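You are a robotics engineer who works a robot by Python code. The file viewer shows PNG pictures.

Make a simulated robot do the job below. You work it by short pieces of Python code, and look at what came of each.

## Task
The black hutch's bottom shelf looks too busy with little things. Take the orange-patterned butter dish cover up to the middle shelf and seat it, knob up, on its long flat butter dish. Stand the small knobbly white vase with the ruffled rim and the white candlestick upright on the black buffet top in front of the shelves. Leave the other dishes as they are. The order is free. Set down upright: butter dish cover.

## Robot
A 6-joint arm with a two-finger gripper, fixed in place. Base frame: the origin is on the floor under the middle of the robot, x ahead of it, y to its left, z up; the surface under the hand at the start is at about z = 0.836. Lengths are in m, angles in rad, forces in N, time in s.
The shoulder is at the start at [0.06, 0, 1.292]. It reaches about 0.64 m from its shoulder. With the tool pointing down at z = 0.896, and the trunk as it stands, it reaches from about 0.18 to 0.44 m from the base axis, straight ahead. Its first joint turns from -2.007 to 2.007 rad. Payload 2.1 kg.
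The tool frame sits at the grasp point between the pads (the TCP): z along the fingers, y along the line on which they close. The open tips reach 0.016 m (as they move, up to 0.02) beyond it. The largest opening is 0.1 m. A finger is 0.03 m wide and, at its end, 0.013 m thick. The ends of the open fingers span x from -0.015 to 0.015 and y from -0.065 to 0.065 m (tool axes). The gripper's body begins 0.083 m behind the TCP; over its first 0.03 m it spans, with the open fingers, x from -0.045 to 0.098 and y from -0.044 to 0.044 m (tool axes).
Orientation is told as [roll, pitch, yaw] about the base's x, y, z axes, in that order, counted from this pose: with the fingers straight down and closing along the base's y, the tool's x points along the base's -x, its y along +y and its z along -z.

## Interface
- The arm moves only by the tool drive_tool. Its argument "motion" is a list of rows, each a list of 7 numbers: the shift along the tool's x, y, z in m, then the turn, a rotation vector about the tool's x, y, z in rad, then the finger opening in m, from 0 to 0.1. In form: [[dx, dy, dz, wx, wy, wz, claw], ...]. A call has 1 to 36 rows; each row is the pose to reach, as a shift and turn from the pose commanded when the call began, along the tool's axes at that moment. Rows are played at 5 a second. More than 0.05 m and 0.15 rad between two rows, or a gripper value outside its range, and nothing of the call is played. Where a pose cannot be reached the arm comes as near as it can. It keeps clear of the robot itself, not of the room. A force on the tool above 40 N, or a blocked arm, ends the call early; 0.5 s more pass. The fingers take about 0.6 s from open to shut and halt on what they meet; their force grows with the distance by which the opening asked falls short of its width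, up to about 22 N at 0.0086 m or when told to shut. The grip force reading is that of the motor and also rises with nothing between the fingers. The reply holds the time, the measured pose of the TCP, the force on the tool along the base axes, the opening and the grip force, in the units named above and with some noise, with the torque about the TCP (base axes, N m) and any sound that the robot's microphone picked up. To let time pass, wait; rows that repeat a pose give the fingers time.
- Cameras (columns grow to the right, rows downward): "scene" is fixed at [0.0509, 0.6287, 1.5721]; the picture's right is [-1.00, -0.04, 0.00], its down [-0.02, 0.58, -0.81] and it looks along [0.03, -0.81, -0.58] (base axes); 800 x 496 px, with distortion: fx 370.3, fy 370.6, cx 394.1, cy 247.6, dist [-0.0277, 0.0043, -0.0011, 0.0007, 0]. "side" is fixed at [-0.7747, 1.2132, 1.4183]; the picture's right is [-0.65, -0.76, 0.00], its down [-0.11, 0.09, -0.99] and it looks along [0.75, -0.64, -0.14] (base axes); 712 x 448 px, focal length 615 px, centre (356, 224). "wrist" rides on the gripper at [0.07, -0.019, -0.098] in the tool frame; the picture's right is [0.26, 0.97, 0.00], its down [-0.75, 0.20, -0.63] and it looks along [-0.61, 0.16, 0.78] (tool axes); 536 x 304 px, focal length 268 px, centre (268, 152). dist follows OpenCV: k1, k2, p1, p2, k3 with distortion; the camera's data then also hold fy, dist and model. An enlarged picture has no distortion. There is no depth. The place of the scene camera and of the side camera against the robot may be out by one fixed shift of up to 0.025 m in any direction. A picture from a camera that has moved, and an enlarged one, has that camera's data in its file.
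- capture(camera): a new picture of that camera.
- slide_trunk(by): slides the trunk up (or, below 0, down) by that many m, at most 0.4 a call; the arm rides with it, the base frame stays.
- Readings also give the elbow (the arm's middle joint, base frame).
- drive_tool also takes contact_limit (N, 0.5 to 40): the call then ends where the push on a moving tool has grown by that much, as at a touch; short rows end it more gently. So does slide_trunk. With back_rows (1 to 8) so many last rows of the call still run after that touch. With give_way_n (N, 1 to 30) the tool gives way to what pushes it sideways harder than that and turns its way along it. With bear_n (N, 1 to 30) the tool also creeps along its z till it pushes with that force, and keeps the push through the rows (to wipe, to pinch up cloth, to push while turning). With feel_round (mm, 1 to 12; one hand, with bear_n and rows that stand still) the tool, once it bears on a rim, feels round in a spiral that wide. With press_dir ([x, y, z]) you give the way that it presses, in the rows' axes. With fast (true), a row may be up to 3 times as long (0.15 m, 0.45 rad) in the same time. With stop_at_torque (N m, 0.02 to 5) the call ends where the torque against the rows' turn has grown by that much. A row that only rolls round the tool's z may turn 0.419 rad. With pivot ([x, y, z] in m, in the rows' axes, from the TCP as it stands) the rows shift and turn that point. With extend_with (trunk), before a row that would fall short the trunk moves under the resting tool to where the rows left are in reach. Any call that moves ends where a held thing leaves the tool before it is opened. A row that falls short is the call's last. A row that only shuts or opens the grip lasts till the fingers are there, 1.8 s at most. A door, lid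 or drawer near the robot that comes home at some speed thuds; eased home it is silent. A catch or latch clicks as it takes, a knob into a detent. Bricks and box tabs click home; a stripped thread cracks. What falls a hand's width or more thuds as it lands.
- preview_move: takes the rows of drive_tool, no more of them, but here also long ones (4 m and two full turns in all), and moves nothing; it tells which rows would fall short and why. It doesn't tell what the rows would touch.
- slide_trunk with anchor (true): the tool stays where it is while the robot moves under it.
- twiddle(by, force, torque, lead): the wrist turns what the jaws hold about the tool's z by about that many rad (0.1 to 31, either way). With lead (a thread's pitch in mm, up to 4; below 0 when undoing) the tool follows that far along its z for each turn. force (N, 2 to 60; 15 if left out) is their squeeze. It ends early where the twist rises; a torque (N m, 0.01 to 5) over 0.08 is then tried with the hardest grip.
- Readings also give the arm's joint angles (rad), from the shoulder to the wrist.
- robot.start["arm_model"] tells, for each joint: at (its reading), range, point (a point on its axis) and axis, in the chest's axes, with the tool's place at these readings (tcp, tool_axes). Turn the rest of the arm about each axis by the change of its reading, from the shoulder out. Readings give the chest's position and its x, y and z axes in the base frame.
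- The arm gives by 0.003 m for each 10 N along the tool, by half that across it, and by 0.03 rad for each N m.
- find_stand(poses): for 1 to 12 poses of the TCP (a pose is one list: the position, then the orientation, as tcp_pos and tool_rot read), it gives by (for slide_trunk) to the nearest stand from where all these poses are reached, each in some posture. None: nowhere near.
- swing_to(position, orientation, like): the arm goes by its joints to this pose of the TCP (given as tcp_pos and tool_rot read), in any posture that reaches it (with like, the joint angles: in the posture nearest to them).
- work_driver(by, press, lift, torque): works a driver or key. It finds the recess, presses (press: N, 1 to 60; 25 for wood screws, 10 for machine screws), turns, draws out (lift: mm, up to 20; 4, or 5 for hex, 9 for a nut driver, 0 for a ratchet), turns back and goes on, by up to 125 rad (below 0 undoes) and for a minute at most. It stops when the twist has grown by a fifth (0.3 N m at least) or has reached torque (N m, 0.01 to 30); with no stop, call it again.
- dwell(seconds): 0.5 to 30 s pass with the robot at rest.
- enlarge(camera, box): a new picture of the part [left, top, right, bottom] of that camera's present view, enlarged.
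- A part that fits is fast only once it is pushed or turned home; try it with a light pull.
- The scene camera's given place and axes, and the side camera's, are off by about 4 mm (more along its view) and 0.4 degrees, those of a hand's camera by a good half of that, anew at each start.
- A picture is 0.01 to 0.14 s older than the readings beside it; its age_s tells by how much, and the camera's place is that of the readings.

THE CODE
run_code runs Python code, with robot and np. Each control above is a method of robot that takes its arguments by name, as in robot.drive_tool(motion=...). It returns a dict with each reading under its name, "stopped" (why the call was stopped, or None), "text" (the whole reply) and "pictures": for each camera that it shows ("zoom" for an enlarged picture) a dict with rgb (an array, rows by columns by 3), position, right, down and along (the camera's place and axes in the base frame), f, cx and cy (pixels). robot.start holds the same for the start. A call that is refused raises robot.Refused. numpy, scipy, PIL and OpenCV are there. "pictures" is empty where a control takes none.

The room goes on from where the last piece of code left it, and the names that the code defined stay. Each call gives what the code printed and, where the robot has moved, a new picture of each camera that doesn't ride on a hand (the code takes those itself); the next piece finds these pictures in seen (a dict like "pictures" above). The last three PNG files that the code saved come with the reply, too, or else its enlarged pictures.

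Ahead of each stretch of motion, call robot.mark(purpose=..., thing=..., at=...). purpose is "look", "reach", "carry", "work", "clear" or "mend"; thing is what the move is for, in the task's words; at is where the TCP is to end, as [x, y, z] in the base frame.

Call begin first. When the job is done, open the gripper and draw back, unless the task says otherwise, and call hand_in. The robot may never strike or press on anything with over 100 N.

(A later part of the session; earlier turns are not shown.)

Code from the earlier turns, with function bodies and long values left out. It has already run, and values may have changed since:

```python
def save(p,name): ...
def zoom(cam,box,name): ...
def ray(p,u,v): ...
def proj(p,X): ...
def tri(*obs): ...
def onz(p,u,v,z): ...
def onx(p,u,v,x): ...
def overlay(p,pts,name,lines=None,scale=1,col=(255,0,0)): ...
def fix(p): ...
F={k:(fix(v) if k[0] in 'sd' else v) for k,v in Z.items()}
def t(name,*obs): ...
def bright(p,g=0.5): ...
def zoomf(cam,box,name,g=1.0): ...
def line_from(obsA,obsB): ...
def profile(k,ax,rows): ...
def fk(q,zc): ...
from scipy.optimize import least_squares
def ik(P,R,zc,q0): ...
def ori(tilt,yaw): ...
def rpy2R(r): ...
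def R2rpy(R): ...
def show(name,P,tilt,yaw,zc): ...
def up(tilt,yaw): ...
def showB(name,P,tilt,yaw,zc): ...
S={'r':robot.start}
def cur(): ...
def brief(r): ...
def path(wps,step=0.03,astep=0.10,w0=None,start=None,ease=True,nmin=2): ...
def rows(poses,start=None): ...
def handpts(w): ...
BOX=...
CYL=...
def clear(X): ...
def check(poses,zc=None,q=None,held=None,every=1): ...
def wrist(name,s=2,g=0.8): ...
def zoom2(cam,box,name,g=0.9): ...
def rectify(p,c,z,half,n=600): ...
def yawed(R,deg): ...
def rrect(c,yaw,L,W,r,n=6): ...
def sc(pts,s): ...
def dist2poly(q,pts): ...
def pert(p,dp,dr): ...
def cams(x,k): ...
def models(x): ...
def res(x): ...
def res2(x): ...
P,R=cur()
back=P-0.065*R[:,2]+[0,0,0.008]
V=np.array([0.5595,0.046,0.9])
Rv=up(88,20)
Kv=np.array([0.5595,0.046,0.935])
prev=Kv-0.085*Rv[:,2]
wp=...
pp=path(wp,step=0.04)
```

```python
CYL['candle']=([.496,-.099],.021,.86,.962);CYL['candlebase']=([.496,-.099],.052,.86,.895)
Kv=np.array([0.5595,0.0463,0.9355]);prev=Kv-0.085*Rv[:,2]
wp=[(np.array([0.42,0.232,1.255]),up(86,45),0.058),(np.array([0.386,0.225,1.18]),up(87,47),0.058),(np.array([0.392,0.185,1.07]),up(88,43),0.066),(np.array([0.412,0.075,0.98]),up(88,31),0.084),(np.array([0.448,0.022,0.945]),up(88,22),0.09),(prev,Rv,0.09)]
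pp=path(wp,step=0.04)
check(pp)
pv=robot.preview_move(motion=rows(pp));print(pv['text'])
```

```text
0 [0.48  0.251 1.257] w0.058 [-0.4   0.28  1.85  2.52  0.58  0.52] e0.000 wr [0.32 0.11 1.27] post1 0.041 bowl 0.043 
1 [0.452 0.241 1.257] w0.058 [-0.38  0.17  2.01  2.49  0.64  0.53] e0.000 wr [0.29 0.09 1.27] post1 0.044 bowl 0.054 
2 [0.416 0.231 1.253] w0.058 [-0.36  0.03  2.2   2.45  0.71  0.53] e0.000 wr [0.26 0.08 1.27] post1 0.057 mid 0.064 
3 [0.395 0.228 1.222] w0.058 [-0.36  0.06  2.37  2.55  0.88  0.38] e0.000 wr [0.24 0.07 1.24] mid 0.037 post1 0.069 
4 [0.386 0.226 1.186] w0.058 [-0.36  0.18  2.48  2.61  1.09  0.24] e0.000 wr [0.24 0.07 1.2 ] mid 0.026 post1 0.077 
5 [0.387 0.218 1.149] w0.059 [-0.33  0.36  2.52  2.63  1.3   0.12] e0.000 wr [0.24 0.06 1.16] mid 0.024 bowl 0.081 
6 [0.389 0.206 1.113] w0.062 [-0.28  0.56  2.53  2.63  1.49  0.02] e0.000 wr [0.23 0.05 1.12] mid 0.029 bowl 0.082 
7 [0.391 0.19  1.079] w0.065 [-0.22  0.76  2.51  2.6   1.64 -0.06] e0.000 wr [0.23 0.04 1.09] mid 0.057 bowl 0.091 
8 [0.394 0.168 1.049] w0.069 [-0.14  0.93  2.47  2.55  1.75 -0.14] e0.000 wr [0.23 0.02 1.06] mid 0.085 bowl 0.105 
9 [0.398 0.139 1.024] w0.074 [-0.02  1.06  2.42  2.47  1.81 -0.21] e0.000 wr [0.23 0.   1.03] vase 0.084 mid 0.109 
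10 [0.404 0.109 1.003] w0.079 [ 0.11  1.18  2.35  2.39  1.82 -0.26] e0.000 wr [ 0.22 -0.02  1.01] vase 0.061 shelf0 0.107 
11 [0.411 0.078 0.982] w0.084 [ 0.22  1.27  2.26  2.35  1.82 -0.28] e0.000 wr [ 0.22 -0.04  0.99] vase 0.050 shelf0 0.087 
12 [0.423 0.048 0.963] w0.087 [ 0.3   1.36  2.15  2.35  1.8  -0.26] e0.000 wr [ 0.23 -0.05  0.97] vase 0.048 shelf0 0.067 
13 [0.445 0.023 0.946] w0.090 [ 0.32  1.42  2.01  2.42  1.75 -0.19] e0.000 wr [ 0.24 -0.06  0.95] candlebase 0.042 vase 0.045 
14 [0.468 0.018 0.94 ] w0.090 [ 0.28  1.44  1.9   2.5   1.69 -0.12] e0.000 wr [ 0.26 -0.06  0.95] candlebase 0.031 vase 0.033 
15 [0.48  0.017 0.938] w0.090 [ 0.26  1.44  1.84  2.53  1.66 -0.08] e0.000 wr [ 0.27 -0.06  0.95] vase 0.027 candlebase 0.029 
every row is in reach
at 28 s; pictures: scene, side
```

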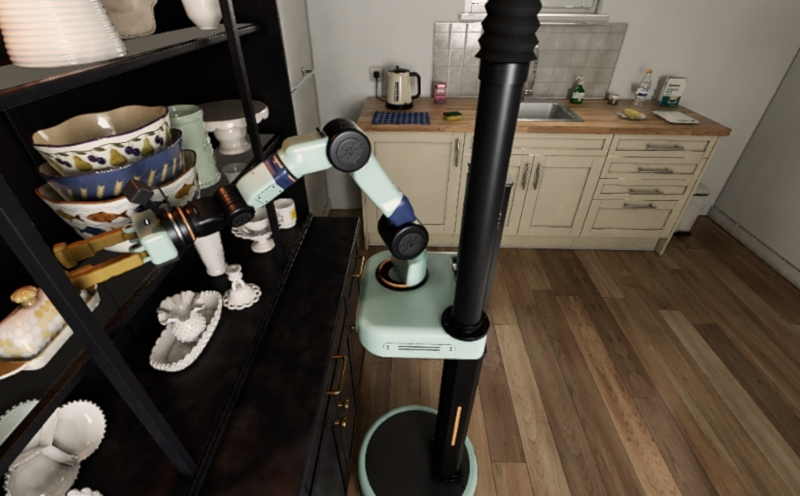

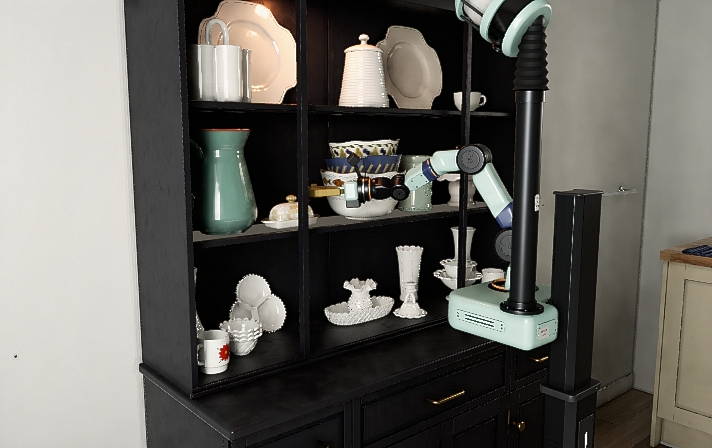

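```python
robot.mark(purpose='reach',thing='small knobbly white vase',at=[float(a) for a in Kv])
brief(robot.drive_tool(motion=rows(pp)))
wrist('w11');zoom2('side',[328,262,428,332],'d11');zoom2('scene',[140,250,300,375],'s11')
```

```text
stopped None | t 32.3 tcp [0.4815, 0.0159, 0.9403] rot [-0.031, 1.537, -2.824] F [0.5, 0.6, 0.0] Tq [-0.01, -0.01, 0.01] w 0.0957 gf 0.1 q [0.272, 1.429, 0.0, 1.847, 2.519, 1.648, -0.079] chest 1.1522
at 32 s; pictures: scene, side, w11.png, d11.png, s11.png
```

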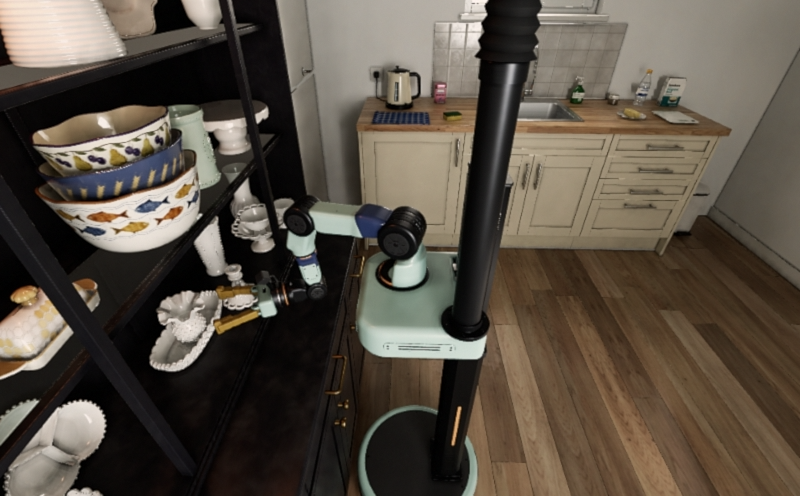

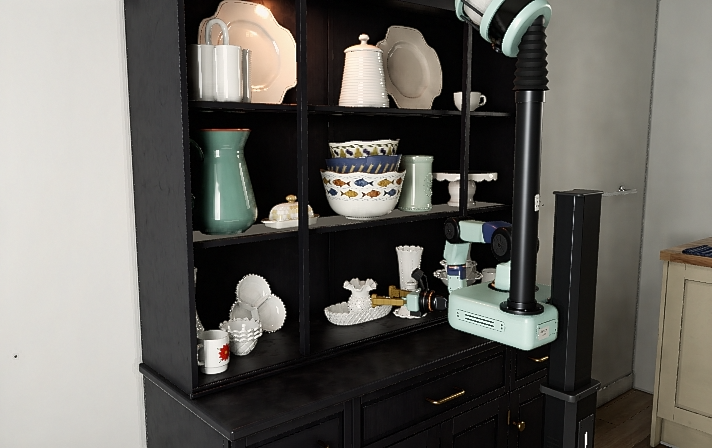

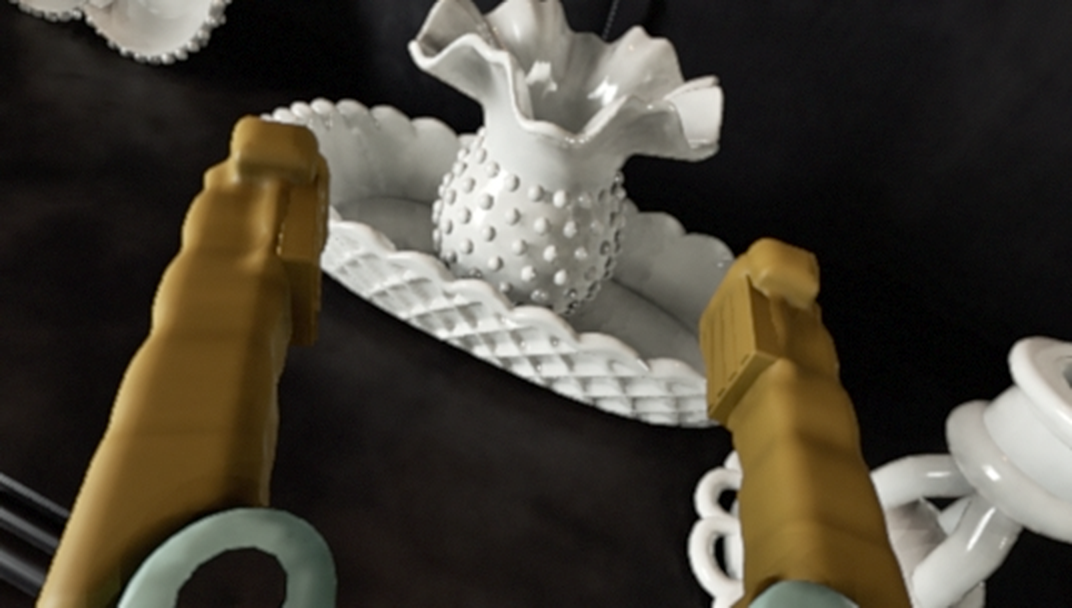

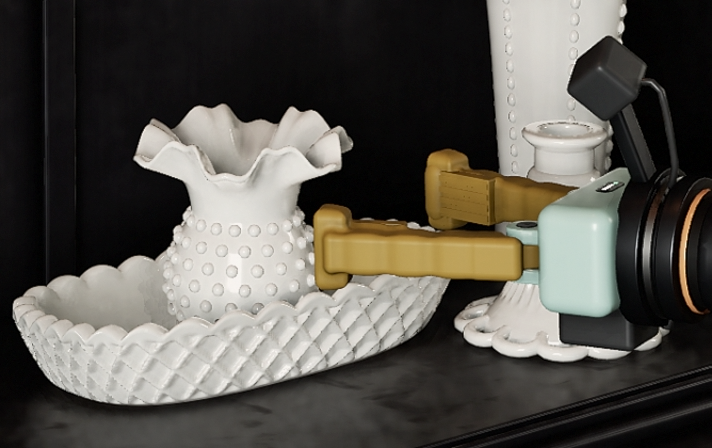

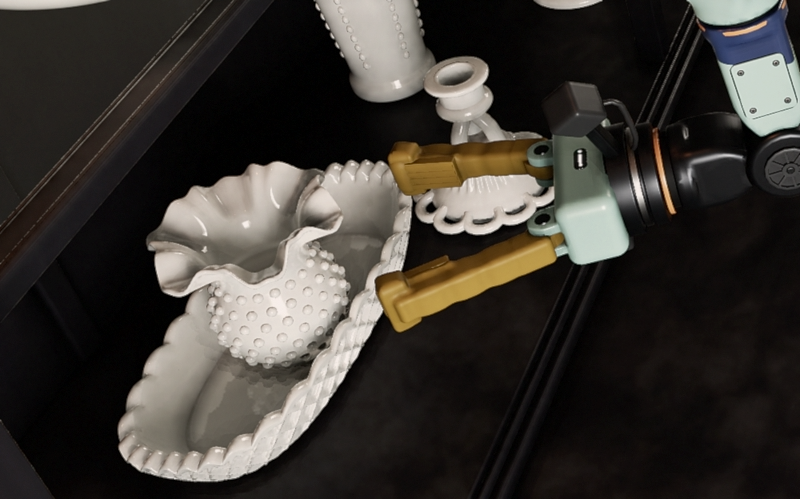

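```python
P,R=cur();w=S['r']['width']
def circ(c,r,z): th=np.linspace(0,2*np.pi,40);return np.c_[c[0]+r*np.cos(th),c[1]+r*np.sin(th),np.full(40,z)]
def tips(P,R,w,zz=0.0165): return [[P+R@np.array([a,s*b,zz]) for a,b in [(-.015,w/2),(.015,w/2),(.015,w/2+.013),(-.015,w/2+.013),(-.015,w/2)]] for s in (1,-1)]
L=tips(P,R,w)+[circ(Kv,0.0247,0.939),circ(Kv,0.0374,0.9046),circ(Kv,0.051,0.957)]+[circ([.496,-.099],0.02,0.96),circ([.496,-.099],0.051,0.867)]
overlay(F['d11'],None,'a.png',L,scale=1.6);overlay(F['s11'],None,'b.png',L,scale=1.5);overlay(F['w11'],None,'c.png',L,scale=2.2)
print(t('tipL',('d11',317,248),('s11',386,303))-(P+R@[0,-(w/2+.0075),0.0165]), t('tipR',('d11',428,190),('s11',395,168))-(P+R@[0,(w/2+.0075),0.0165]))
t('valley front',('d11',233,180),('s11',249,279),('w11',557/2,137/2))
t('valley front',('d11',233,180),('s11',249,279))
```

```text
tipL [0.4679 0.0795 0.9431] [0.0031, 0.0031]
tipR [ 0.5106 -0.0286  0.943 ] [0.0038, 0.0038]
[-0.0102  0.006   0.0033] [-0.0053  0.0019  0.0033]
valley front [0.5654 0.046  0.94  ] [0.008, 0.0106, 0.0057]
valley front [0.5401 0.0725 0.957 ] [0.002, 0.002]
at 32 s; pictures: a.png, b.png, c.png
```

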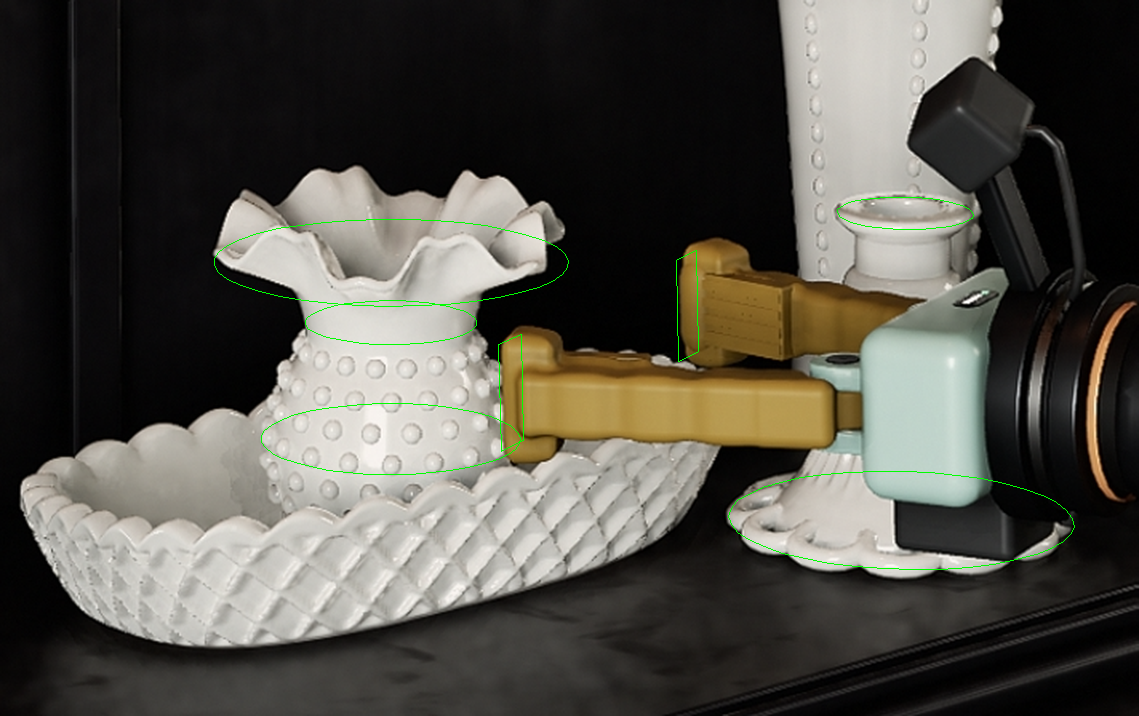

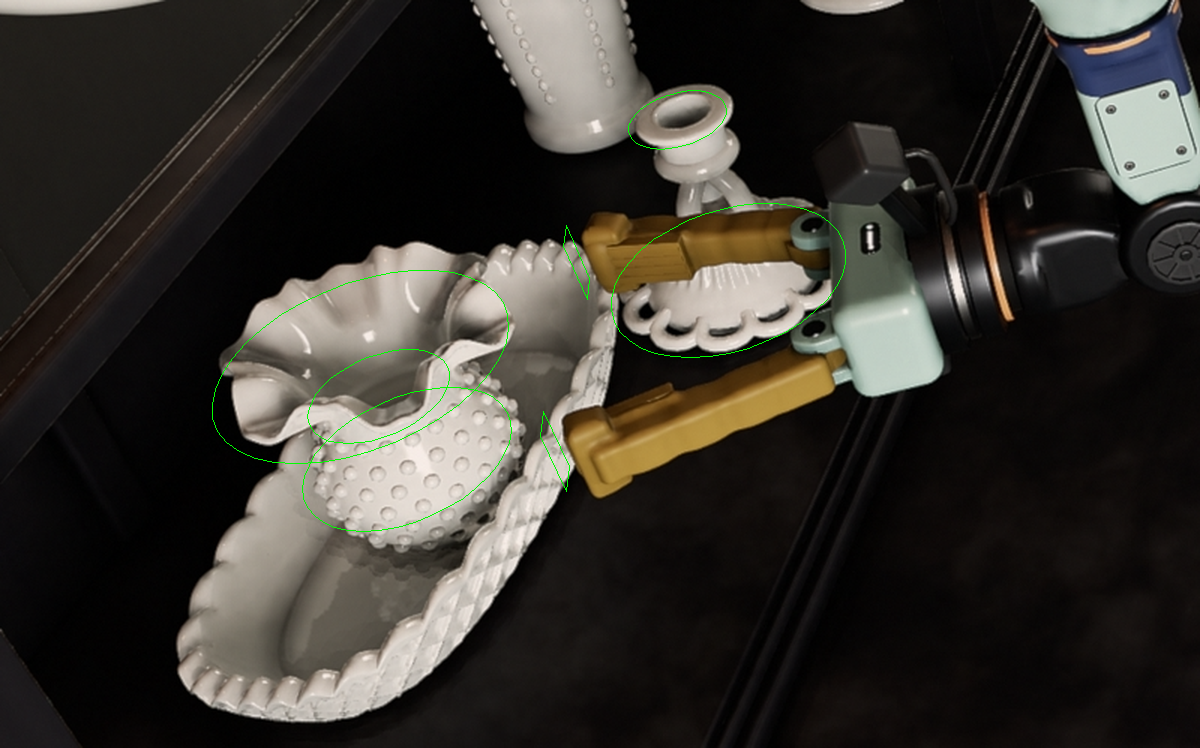

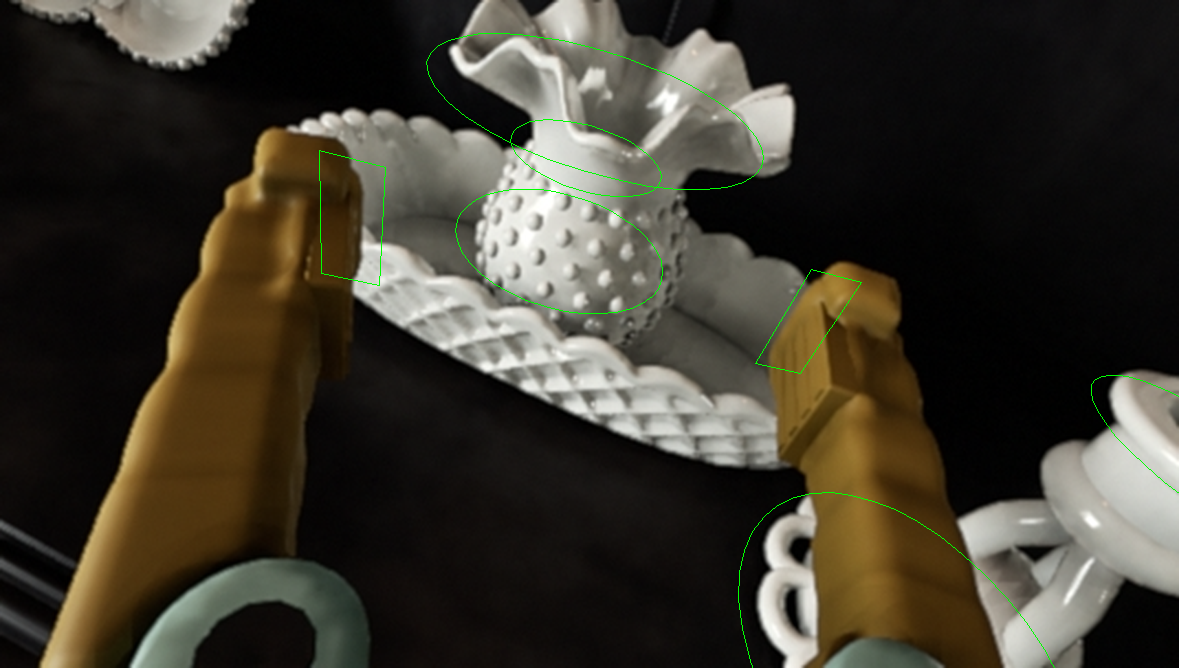

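```python
zoom2('wrist',[195,0,375,170],'w11z')
def tangent_fit(obs,c0,r0):
    # obs: (cam,u,v) silhouette points of a vertical cylinder part
    def f(x):
        o=[]
        for k,u,v in obs:
            p,d=ray(F[k],u,v);n=np.array([-d[1],d[0]])/np.hypot(d[0],d[1]);o.append(abs(n@(x[:2]-p[:2]))-x[2])
        return o
    s=least_squares(f,[*c0,r0],x_scale=0.001);return s.x,s.fun
print(tangent_fit([('d_vase2',285,192),('d_vase2',436,195),('w11',485/2,115/2),('w11',622/2,165/2)],Kv[:2],0.025))
print(tangent_fit([('d_vase2',247,295),('d_vase2',474,295),('w11',432/2,225/2),('w11',624/2,255/2)],Kv[:2],0.037))
print(tangent_fit([('d_candle',322,125),('d_candle',402,125),('w11',995/2,400/2)],[.5,-.1],0.0143))
V2=np.array([0.567,0.040,0.9])
profile('d_vase2',V2,[('flare',276,446,165),('neck',285,436,190),('neck low',286,436,200),('sh1',274,447,212),('sh2',262,460,236),('eq',247,474,295)])
L=[circ(V2,0.0249,0.937),circ(V2,0.0376,0.902),circ(V2,0.051,0.957)]
overlay(F['w11z'],None,'a.png',L,scale=2)
overlay(F['w_vase'],None,'b.png',L,scale=2)
C2=[0.5005,-0.103]
overlay(F['w11'],None,'c.png',[circ(C2,0.02,0.9585),circ(C2,0.0173,0.935),circ(C2,0.051,0.865)],scale=2.2)
```

```text
(array([0.5658, 0.0409, 0.0254]), array([-0.0003, -0.0005,  0.0004,  0.0004]))
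(array([0.5666, 0.0401, 0.0381]), array([-0.0004, -0.0006,  0.0004,  0.0006]))
(array([ 0.5084, -0.1118,  0.0144]), array([ 0.,  0., -0.]))
   flare dia 0.0562 z 0.9460 [0.5665 0.0402 0.946 ]
   neck dia 0.0499 z 0.9375 [0.5667 0.0402 0.9375]
   neck low dia 0.0496 z 0.9341 [0.5666 0.0401 0.9341]
   sh1 dia 0.0572 z 0.9300 [0.5666 0.0403 0.93  ]
   sh2 dia 0.0655 z 0.9219 [0.5664 0.0402 0.9219]
   eq dia 0.0752 z 0.9019 [0.5664 0.0405 0.9019]
at 32 s; pictures: a.png, b.png, c.png
```

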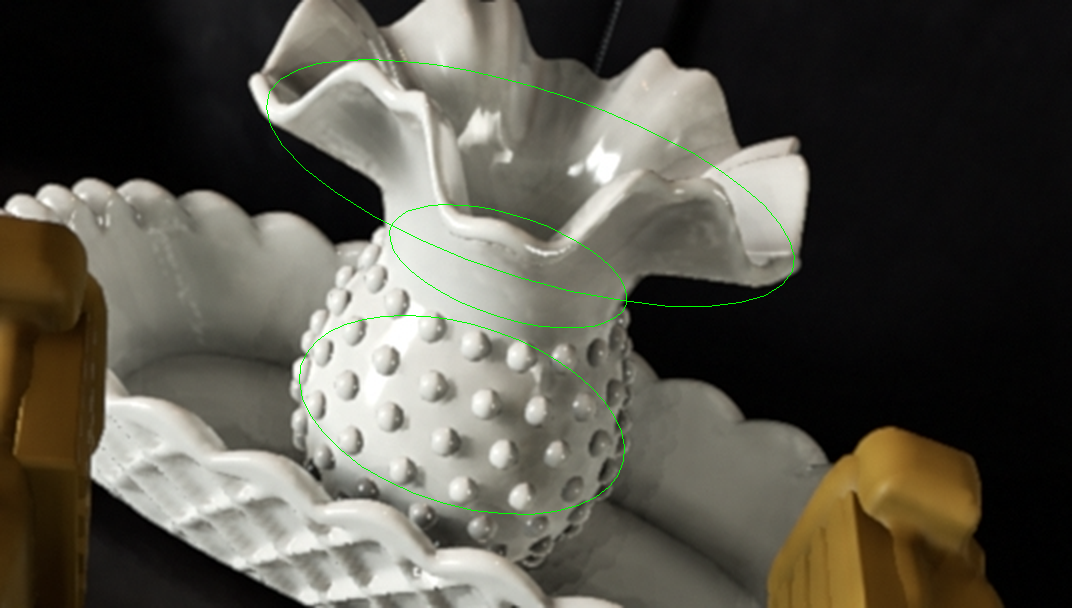

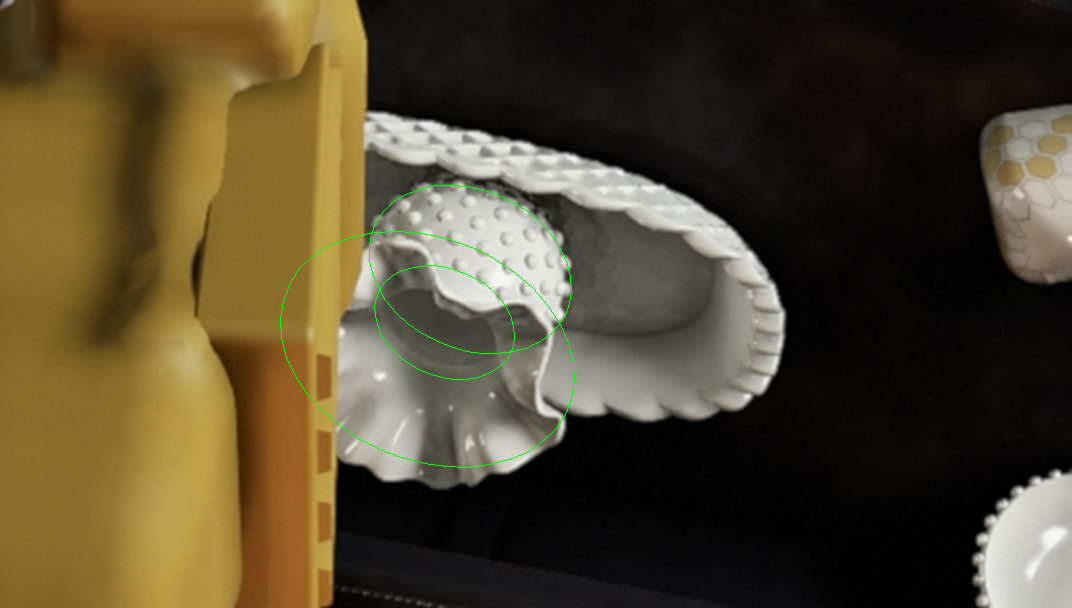

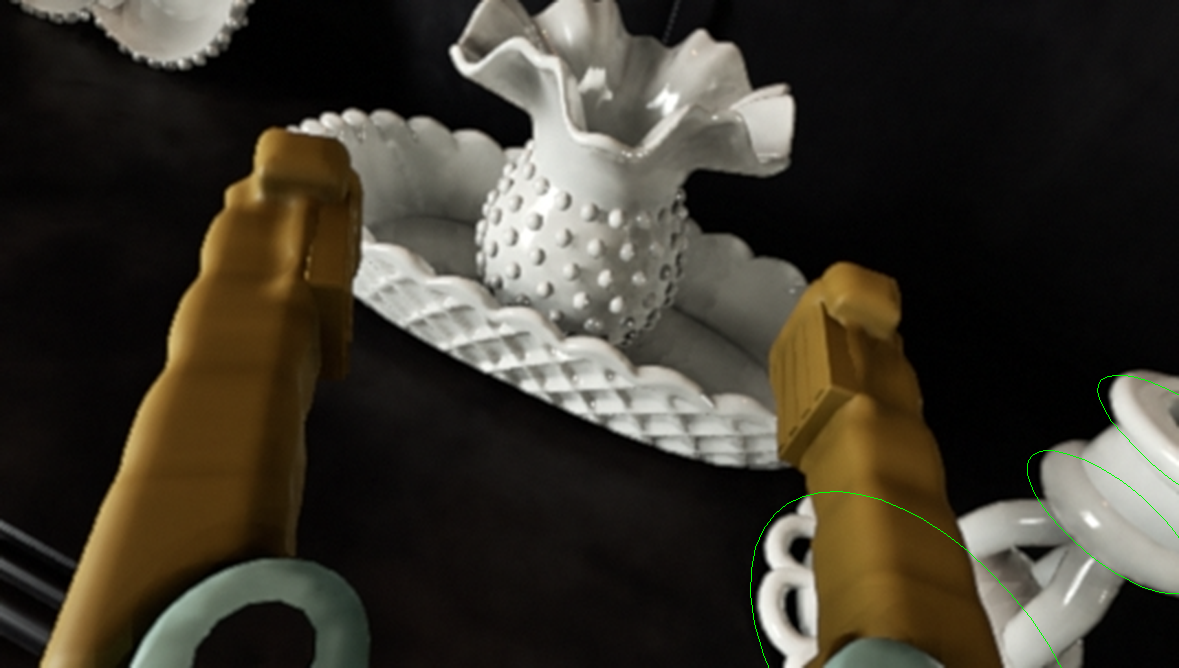

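```python
CYL['candle']=([.506,-.109],.021,.86,.96);CYL['candlebase']=([.506,-.109],.052,.86,.893)
Kv=np.array([0.5663,0.0405,0.9345])+0.003*Rv[:,2]
pp=path([(Kv-0.06*Rv[:,2]+[0,0,-0.0015],Rv,0.09),(Kv,Rv,0.09)],step=0.02,w0=0.09)
check(pp)
brief(robot.drive_tool(motion=rows(pp),contact_limit=3))
wrist('w12');zoom2('side',[328,268,408,326],'d12')
```

```text
0 [0.489 0.017 0.939] w0.090 [ 0.25  1.45  1.8   2.54  1.62 -0.06] e0.000 wr [ 0.28 -0.06  0.95] vase 0.018 candlebase 0.034 
1 [0.503 0.019 0.936] w0.090 [ 0.23  1.46  1.72  2.56  1.57 -0.02] e0.000 wr [ 0.3  -0.06  0.94] vase 0.006 shelf0 0.032 
2 [0.52  0.023 0.935] w0.090 [0.2  1.48 1.62 2.59 1.5  0.02] e0.000 wr [ 0.31 -0.05  0.94] vase 0.000 candlebase 0.025 
3 [0.537 0.028 0.935] w0.090 [0.17 1.5  1.52 2.62 1.43 0.06] e0.000 wr [ 0.33 -0.05  0.94] vase 0.000 candlebase 0.020 
4 [0.554 0.034 0.934] w0.090 [0.14 1.52 1.42 2.64 1.36 0.1 ] e0.000 wr [ 0.35 -0.04  0.94] vase 0.000 candlebase 0.021 
5 [0.564 0.039 0.934] w0.090 [0.12 1.54 1.34 2.66 1.31 0.12] e0.000 wr [ 0.36 -0.04  0.94] vase 0.000 candlebase 0.023 
6 [0.569 0.042 0.934] w0.090 [0.11 1.55 1.31 2.66 1.28 0.13] e0.000 wr [ 0.36 -0.03  0.94] vase 0.000 candlebase 0.023 
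stopped None | t 36.3 tcp [0.5692, 0.0411, 0.9333] rot [-0.048, 1.536, -2.842] F [-0.2, -0.4, 0.2] Tq [0.03, 0.03, 0.0] w 0.09 gf 0.1 q [0.112, 1.55, 0.0, 1.309, 2.662, 1.285, 0.131] chest 1.1522
at 36 s; pictures: scene, side, w12.png, d12.png
```

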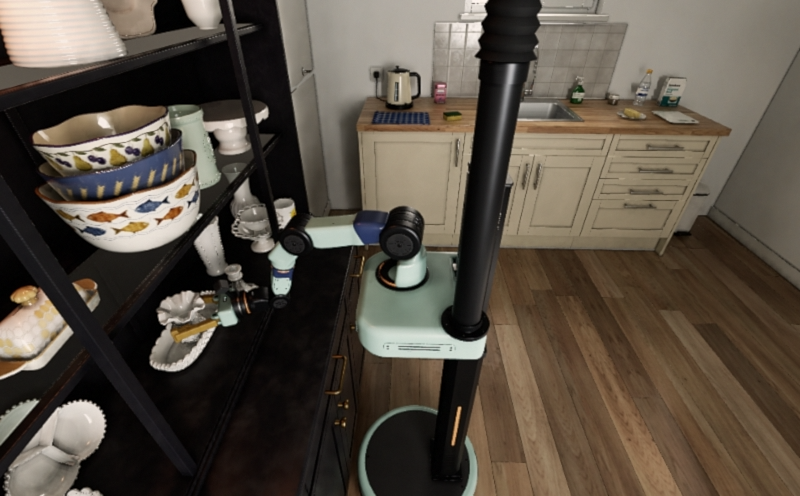

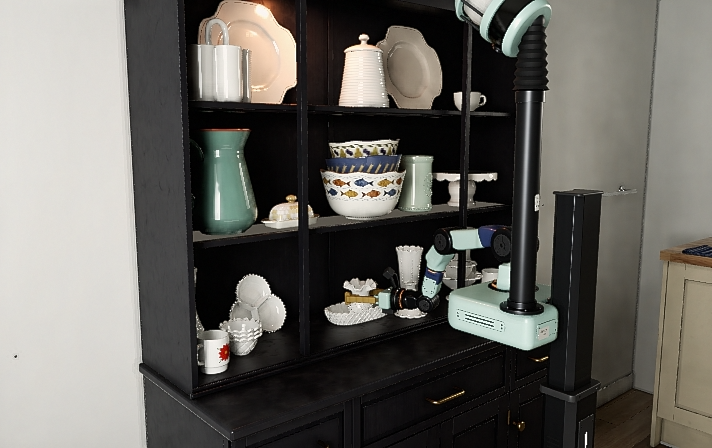

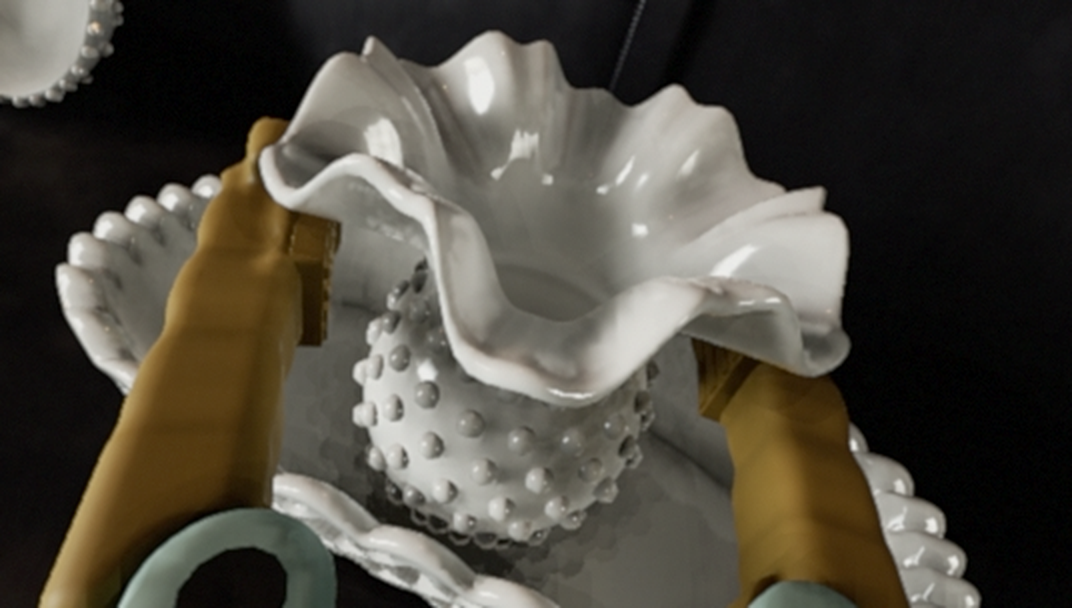

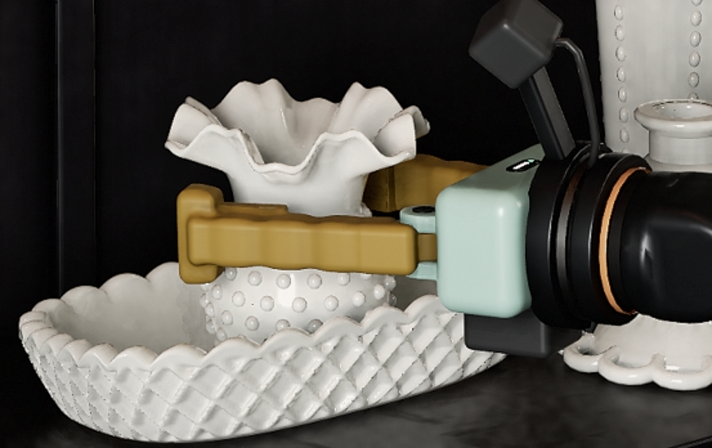

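```python
P,R=cur()
pp=[(P+[0,0.0005,0.002],R,0.076),(P+[0,0.0005,0.002],R,0.066),(P+[0,0.0005,0.002],R,0.035)]
brief(robot.drive_tool(motion=rows(pp)))
wrist('w13');zoom2('side',[328,268,408,326],'d13')
```

```text
stopped None | t 37.7 tcp [0.5687, 0.0404, 0.9363] rot [0.166, 1.533, -2.631] F [0.4, -0.1, 0.6] Tq [0.04, 0.01, 0.02] w 0.0545 gf 22.1 q [0.11, 1.536, 0.0, 1.326, 2.663, 1.281, 0.122] chest 1.1522
at 38 s; pictures: scene, side, w13.png, d13.png
```

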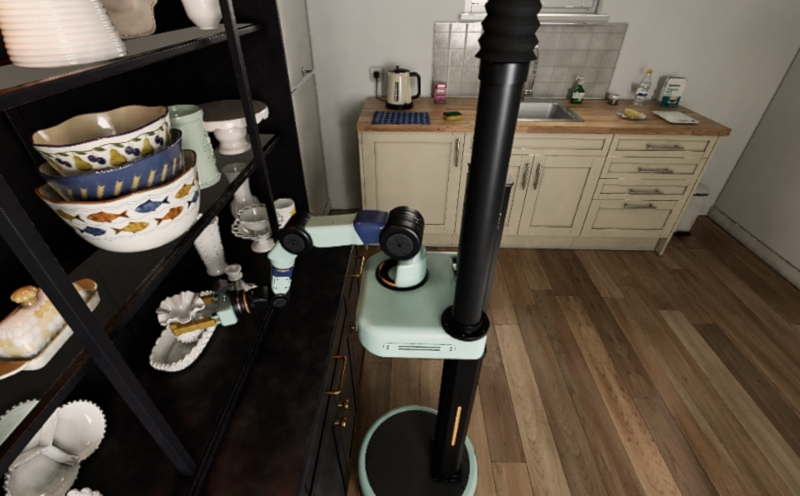

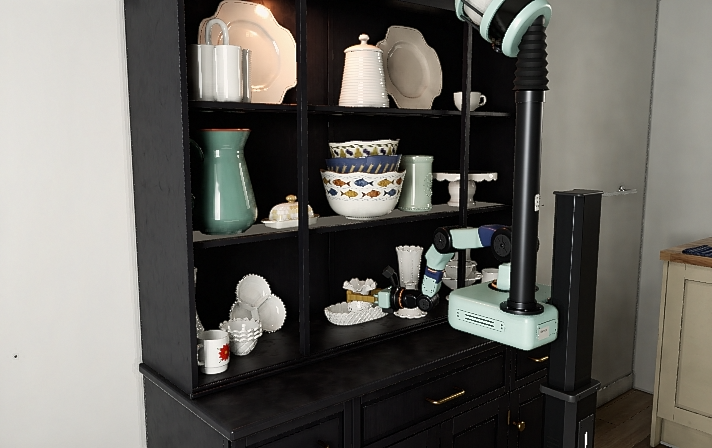

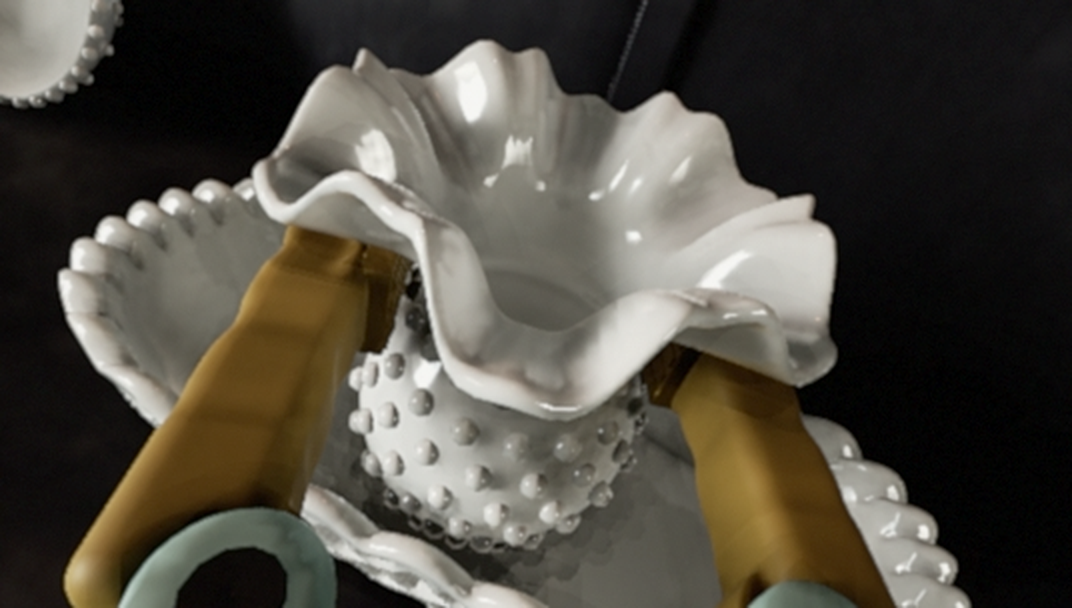

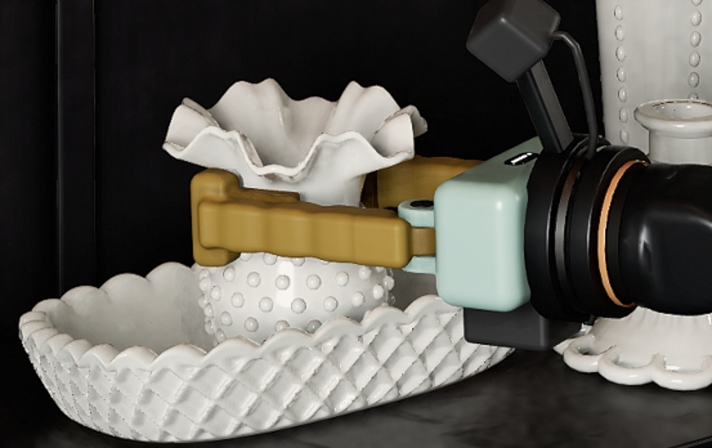

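```python
Pv,Rv1=cur()
VC=np.array([0.5663,0.041])
heldV=(np.vstack([circ(VC,0.03,0.865)[::4],circ(VC,0.038,0.90)[::4],circ(VC,0.052,0.965)[::4]])-Pv)@Rv1
del CYL['vase']
BOX['oval']=([0.508,-0.085,0.86],[0.625,0.175,0.909])
putV=np.array([0.317,0.32,0.907])
robot.mark(purpose='carry',thing='small knobbly white vase',at=[float(a) for a in putV])
pp=path([(Pv+[0,0,0.062],Rv1,0.035)],step=0.014,w0=0.035)
brief(robot.drive_tool(motion=rows(pp)))
wrist('w14');zoom2('side',[318,248,418,328],'d14')
wp=[(np.array([0.49,0.045,1.0]),yawed(Rv1,6),0.035),(np.array([0.40,0.13,0.985]),yawed(Rv1,21),0.035),(np.array([0.335,0.275,0.95]),yawed(Rv1,39),0.035),(putV+[0,0,0.014],yawed(Rv1,43),0.035)]
pp=path(wp,step=0.028,w0=0.035)
check(pp+[(putV,yawed(Rv1,43),0.035)],held=heldV)
```

```text
stopped None | t 39.4 tcp [0.5677, 0.0413, 0.9961] rot [0.156, 1.529, -2.639] F [0.4, -0.8, -2.0] Tq [-0.02, 0.02, -0.01] w 0.0545 gf 21.8 q [0.11, 1.257, 0.0, 1.593, 2.662, 1.272, 0.126] chest 1.1522
0 [0.556 0.041 0.997] w0.035 [0.12 1.24 1.67 2.65 1.32 0.1 ] e0.000 wr [ 0.35 -0.04  1.01] mid 0.048 oval 0.049  held oval 0.017 shelf0 0.064
1 [0.535 0.042 0.999] w0.035 [0.14 1.2  1.79 2.61 1.41 0.07] e0.000 wr [ 0.33 -0.04  1.01] mid 0.047 oval 0.059  held oval 0.018 shelf0 0.065
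2 [0.509 0.043 1.   ] w0.035 [0.18 1.18 1.92 2.54 1.5  0.02] e0.000 wr [ 0.31 -0.05  1.01] mid 0.052 bowl 0.069  held oval 0.019 shelf0 0.066
3 [0.483 0.046 1.   ] w0.035 [ 0.22  1.16  2.03  2.45  1.57 -0.04] e0.000 wr [ 0.29 -0.05  1.01] mid 0.067 bowl 0.073  held oval 0.020 shelf0 0.067
4 [0.46  0.059 0.998] w0.035 [ 0.23  1.17  2.11  2.39  1.64 -0.1 ] e0.000 wr [ 0.27 -0.05  1.01] oval 0.075 bowl 0.084  held oval 0.028 shelf0 0.065
5 [0.44  0.076 0.995] w0.035 [ 0.21  1.18  2.17  2.35  1.68 -0.16] e0.000 wr [ 0.26 -0.04  1.  ] oval 0.078 shelf0 0.092  held oval 0.043 shelf0 0.062
6 [0.424 0.096 0.991] w0.035 [ 0.17  1.21  2.21  2.33  1.73 -0.21] e0.000 wr [ 0.25 -0.03  1.  ] oval 0.083 shelf0 0.090  held shelf0 0.058 oval 0.058
7 [0.409 0.117 0.987] w0.035 [ 0.11  1.23  2.24  2.33  1.77 -0.25] e0.000 wr [ 0.24 -0.02  1.  ] shelf0 0.089 oval 0.089  held shelf0 0.054 oval 0.073
8 [0.394 0.139 0.983] w0.035 [ 0.05  1.26  2.26  2.34  1.8  -0.27] e0.000 wr [ 0.23 -0.01  0.99] shelf0 0.089 oval 0.097  held shelf0 0.050 buffet 0.076
9 [0.382 0.162 0.979] w0.035 [-0.04  1.29  2.26  2.36  1.82 -0.29] e0.000 wr [0.23 0.01 0.99] shelf0 0.089 buffet 0.101  held shelf0 0.046 buffet 0.072
10 [0.371 0.185 0.974] w0.035 [-0.13  1.31  2.24  2.39  1.84 -0.28] e0.000 wr [0.22 0.02 0.98] shelf0 0.088 buffet 0.096  held shelf0 0.041 buffet 0.067
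11 [0.361 0.209 0.969] w0.035 [-0.23  1.33  2.21  2.44  1.85 -0.26] e0.000 wr [0.22 0.04 0.98] shelf0 0.088 buffet 0.091  held shelf0 0.038 buffet 0.062
12 [0.352 0.233 0.963] w0.035 [-0.33  1.35  2.17  2.49  1.84 -0.23] e0.000 wr [0.22 0.05 0.97] buffet 0.085 shelf0 0.086  held shelf0 0.038 buffet 0.056
13 [0.342 0.257 0.957] w0.035 [-0.42  1.38  2.12  2.55  1.83 -0.2 ] e0.000 wr [0.22 0.07 0.96] buffet 0.078 shelf0 0.082  held shelf0 0.040 buffet 0.049
14 [0.333 0.28  0.948] w0.035 [-0.52  1.41  2.05  2.61  1.82 -0.17] e0.000 wr [0.22 0.09 0.96] post1 0.068 buffet 0.070  held buffet 0.041 shelf0 0.044
15 [0.324 0.301 0.935] w0.035 [-0.6   1.47  1.96  2.66  1.79 -0.14] e0.000 wr [0.22 0.11 0.94] buffet 0.057 post1 0.060  held buffet 0.028 post1 0.048
16 [0.319 0.314 0.926] w0.035 [-0.65  1.51  1.89  2.7   1.77 -0.12] e0.000 wr [0.22 0.12 0.93] buffet 0.047 post1 0.060  held buffet 0.018 post1 0.049
17 [0.317 0.32  0.921] w0.035 [-0.67  1.53  1.86  2.71  1.76 -0.11] e0.000 wr [0.22 0.12 0.93] buffet 0.043 post1 0.061  held buffet 0.014 post1 0.051
18 [0.317 0.32  0.907] w0.035 [-0.67  1.59  1.79  2.71  1.75 -0.1 ] e0.000 wr [0.22 0.12 0.92] buffet 0.029 shelf0 0.055  held buffet 0.000 post1 0.051
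at 39 s; pictures: scene, side, w14.png, d14.png
```

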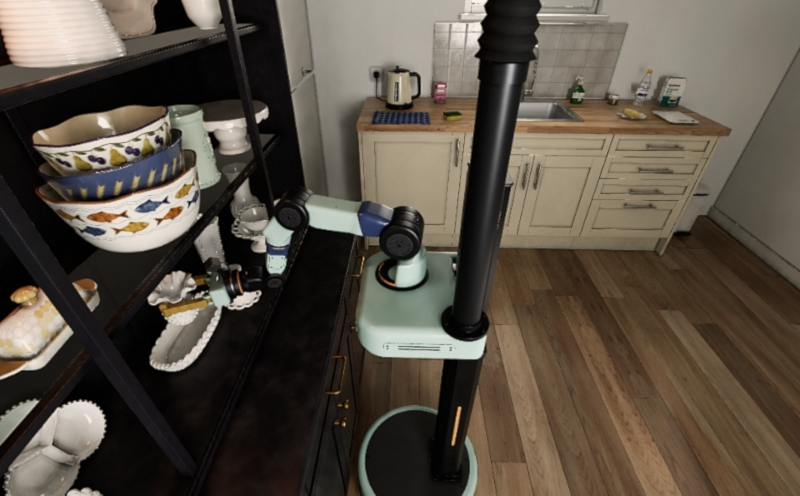

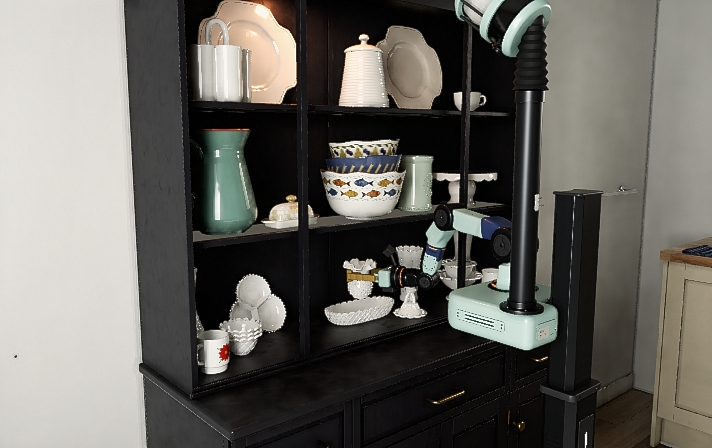

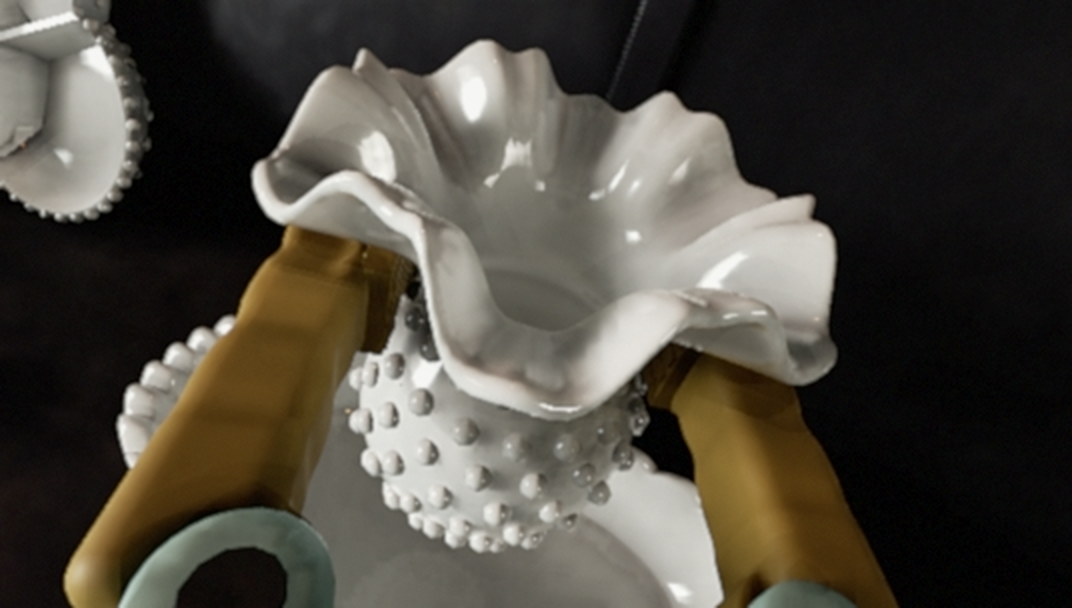

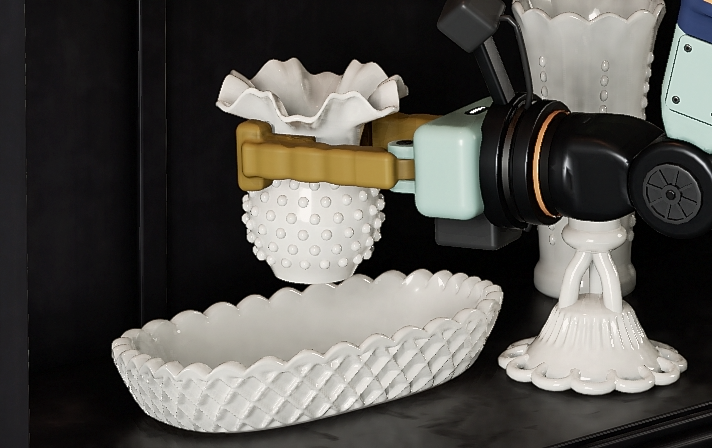

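```python
profile('d14',np.array([0.5655,0.042,0.9]),[('base',274,352,274)])
pv=robot.preview_move(motion=rows(pp));print(pv['text'])
if 'every row is in reach' in pv['text']:
    brief(robot.drive_tool(motion=rows(pp)))
    if S['r']['stopped'] is None:
        P,R=cur()
        pp=[(P+[0,0,-0.003*i],R,0.035) for i in range(1,9)]
        brief(robot.drive_tool(motion=rows(pp),contact_limit=2.5))
    wrist('w15');u,v=proj(F['side'],S['r']['tcp_pos'])[0];zoom2('side',[int(u-45),int(v-35),int(u+65),int(v+45)],'d15')
```

```text
base dia 0.0412 z 0.9268 [0.5653 0.0421 0.9268]
every row is in reach
stopped None | t 43.5 tcp [0.3156, 0.3209, 0.9269] rot [0.27, 1.537, -1.77] F [0.5, -0.1, -1.7] Tq [0.0, 0.0, 0.0] w 0.0545 gf 22.3 q [-0.674, 1.504, 0.0, 1.883, 2.705, 1.763, -0.112] chest 1.1522
stopped stopped in row 8: the force on the tool changed by as much as was asked; the commanded pose now lies on the row's line, as far along as the tool got | t 45.5 tcp [0.3161, 0.3207, 0.9067] rot [0.264, 1.537, -1.778] F [0.3, -0.2, -1.7] Tq [0.01, 0.02, -0.02] w 0.0535 gf 22.4 q [-0.67, 1.595, 0.0, 1.782, 2.704, 1.752, -0.108] chest 1.1521
at 46 s; pictures: scene, side, w15.png, d15.png
```

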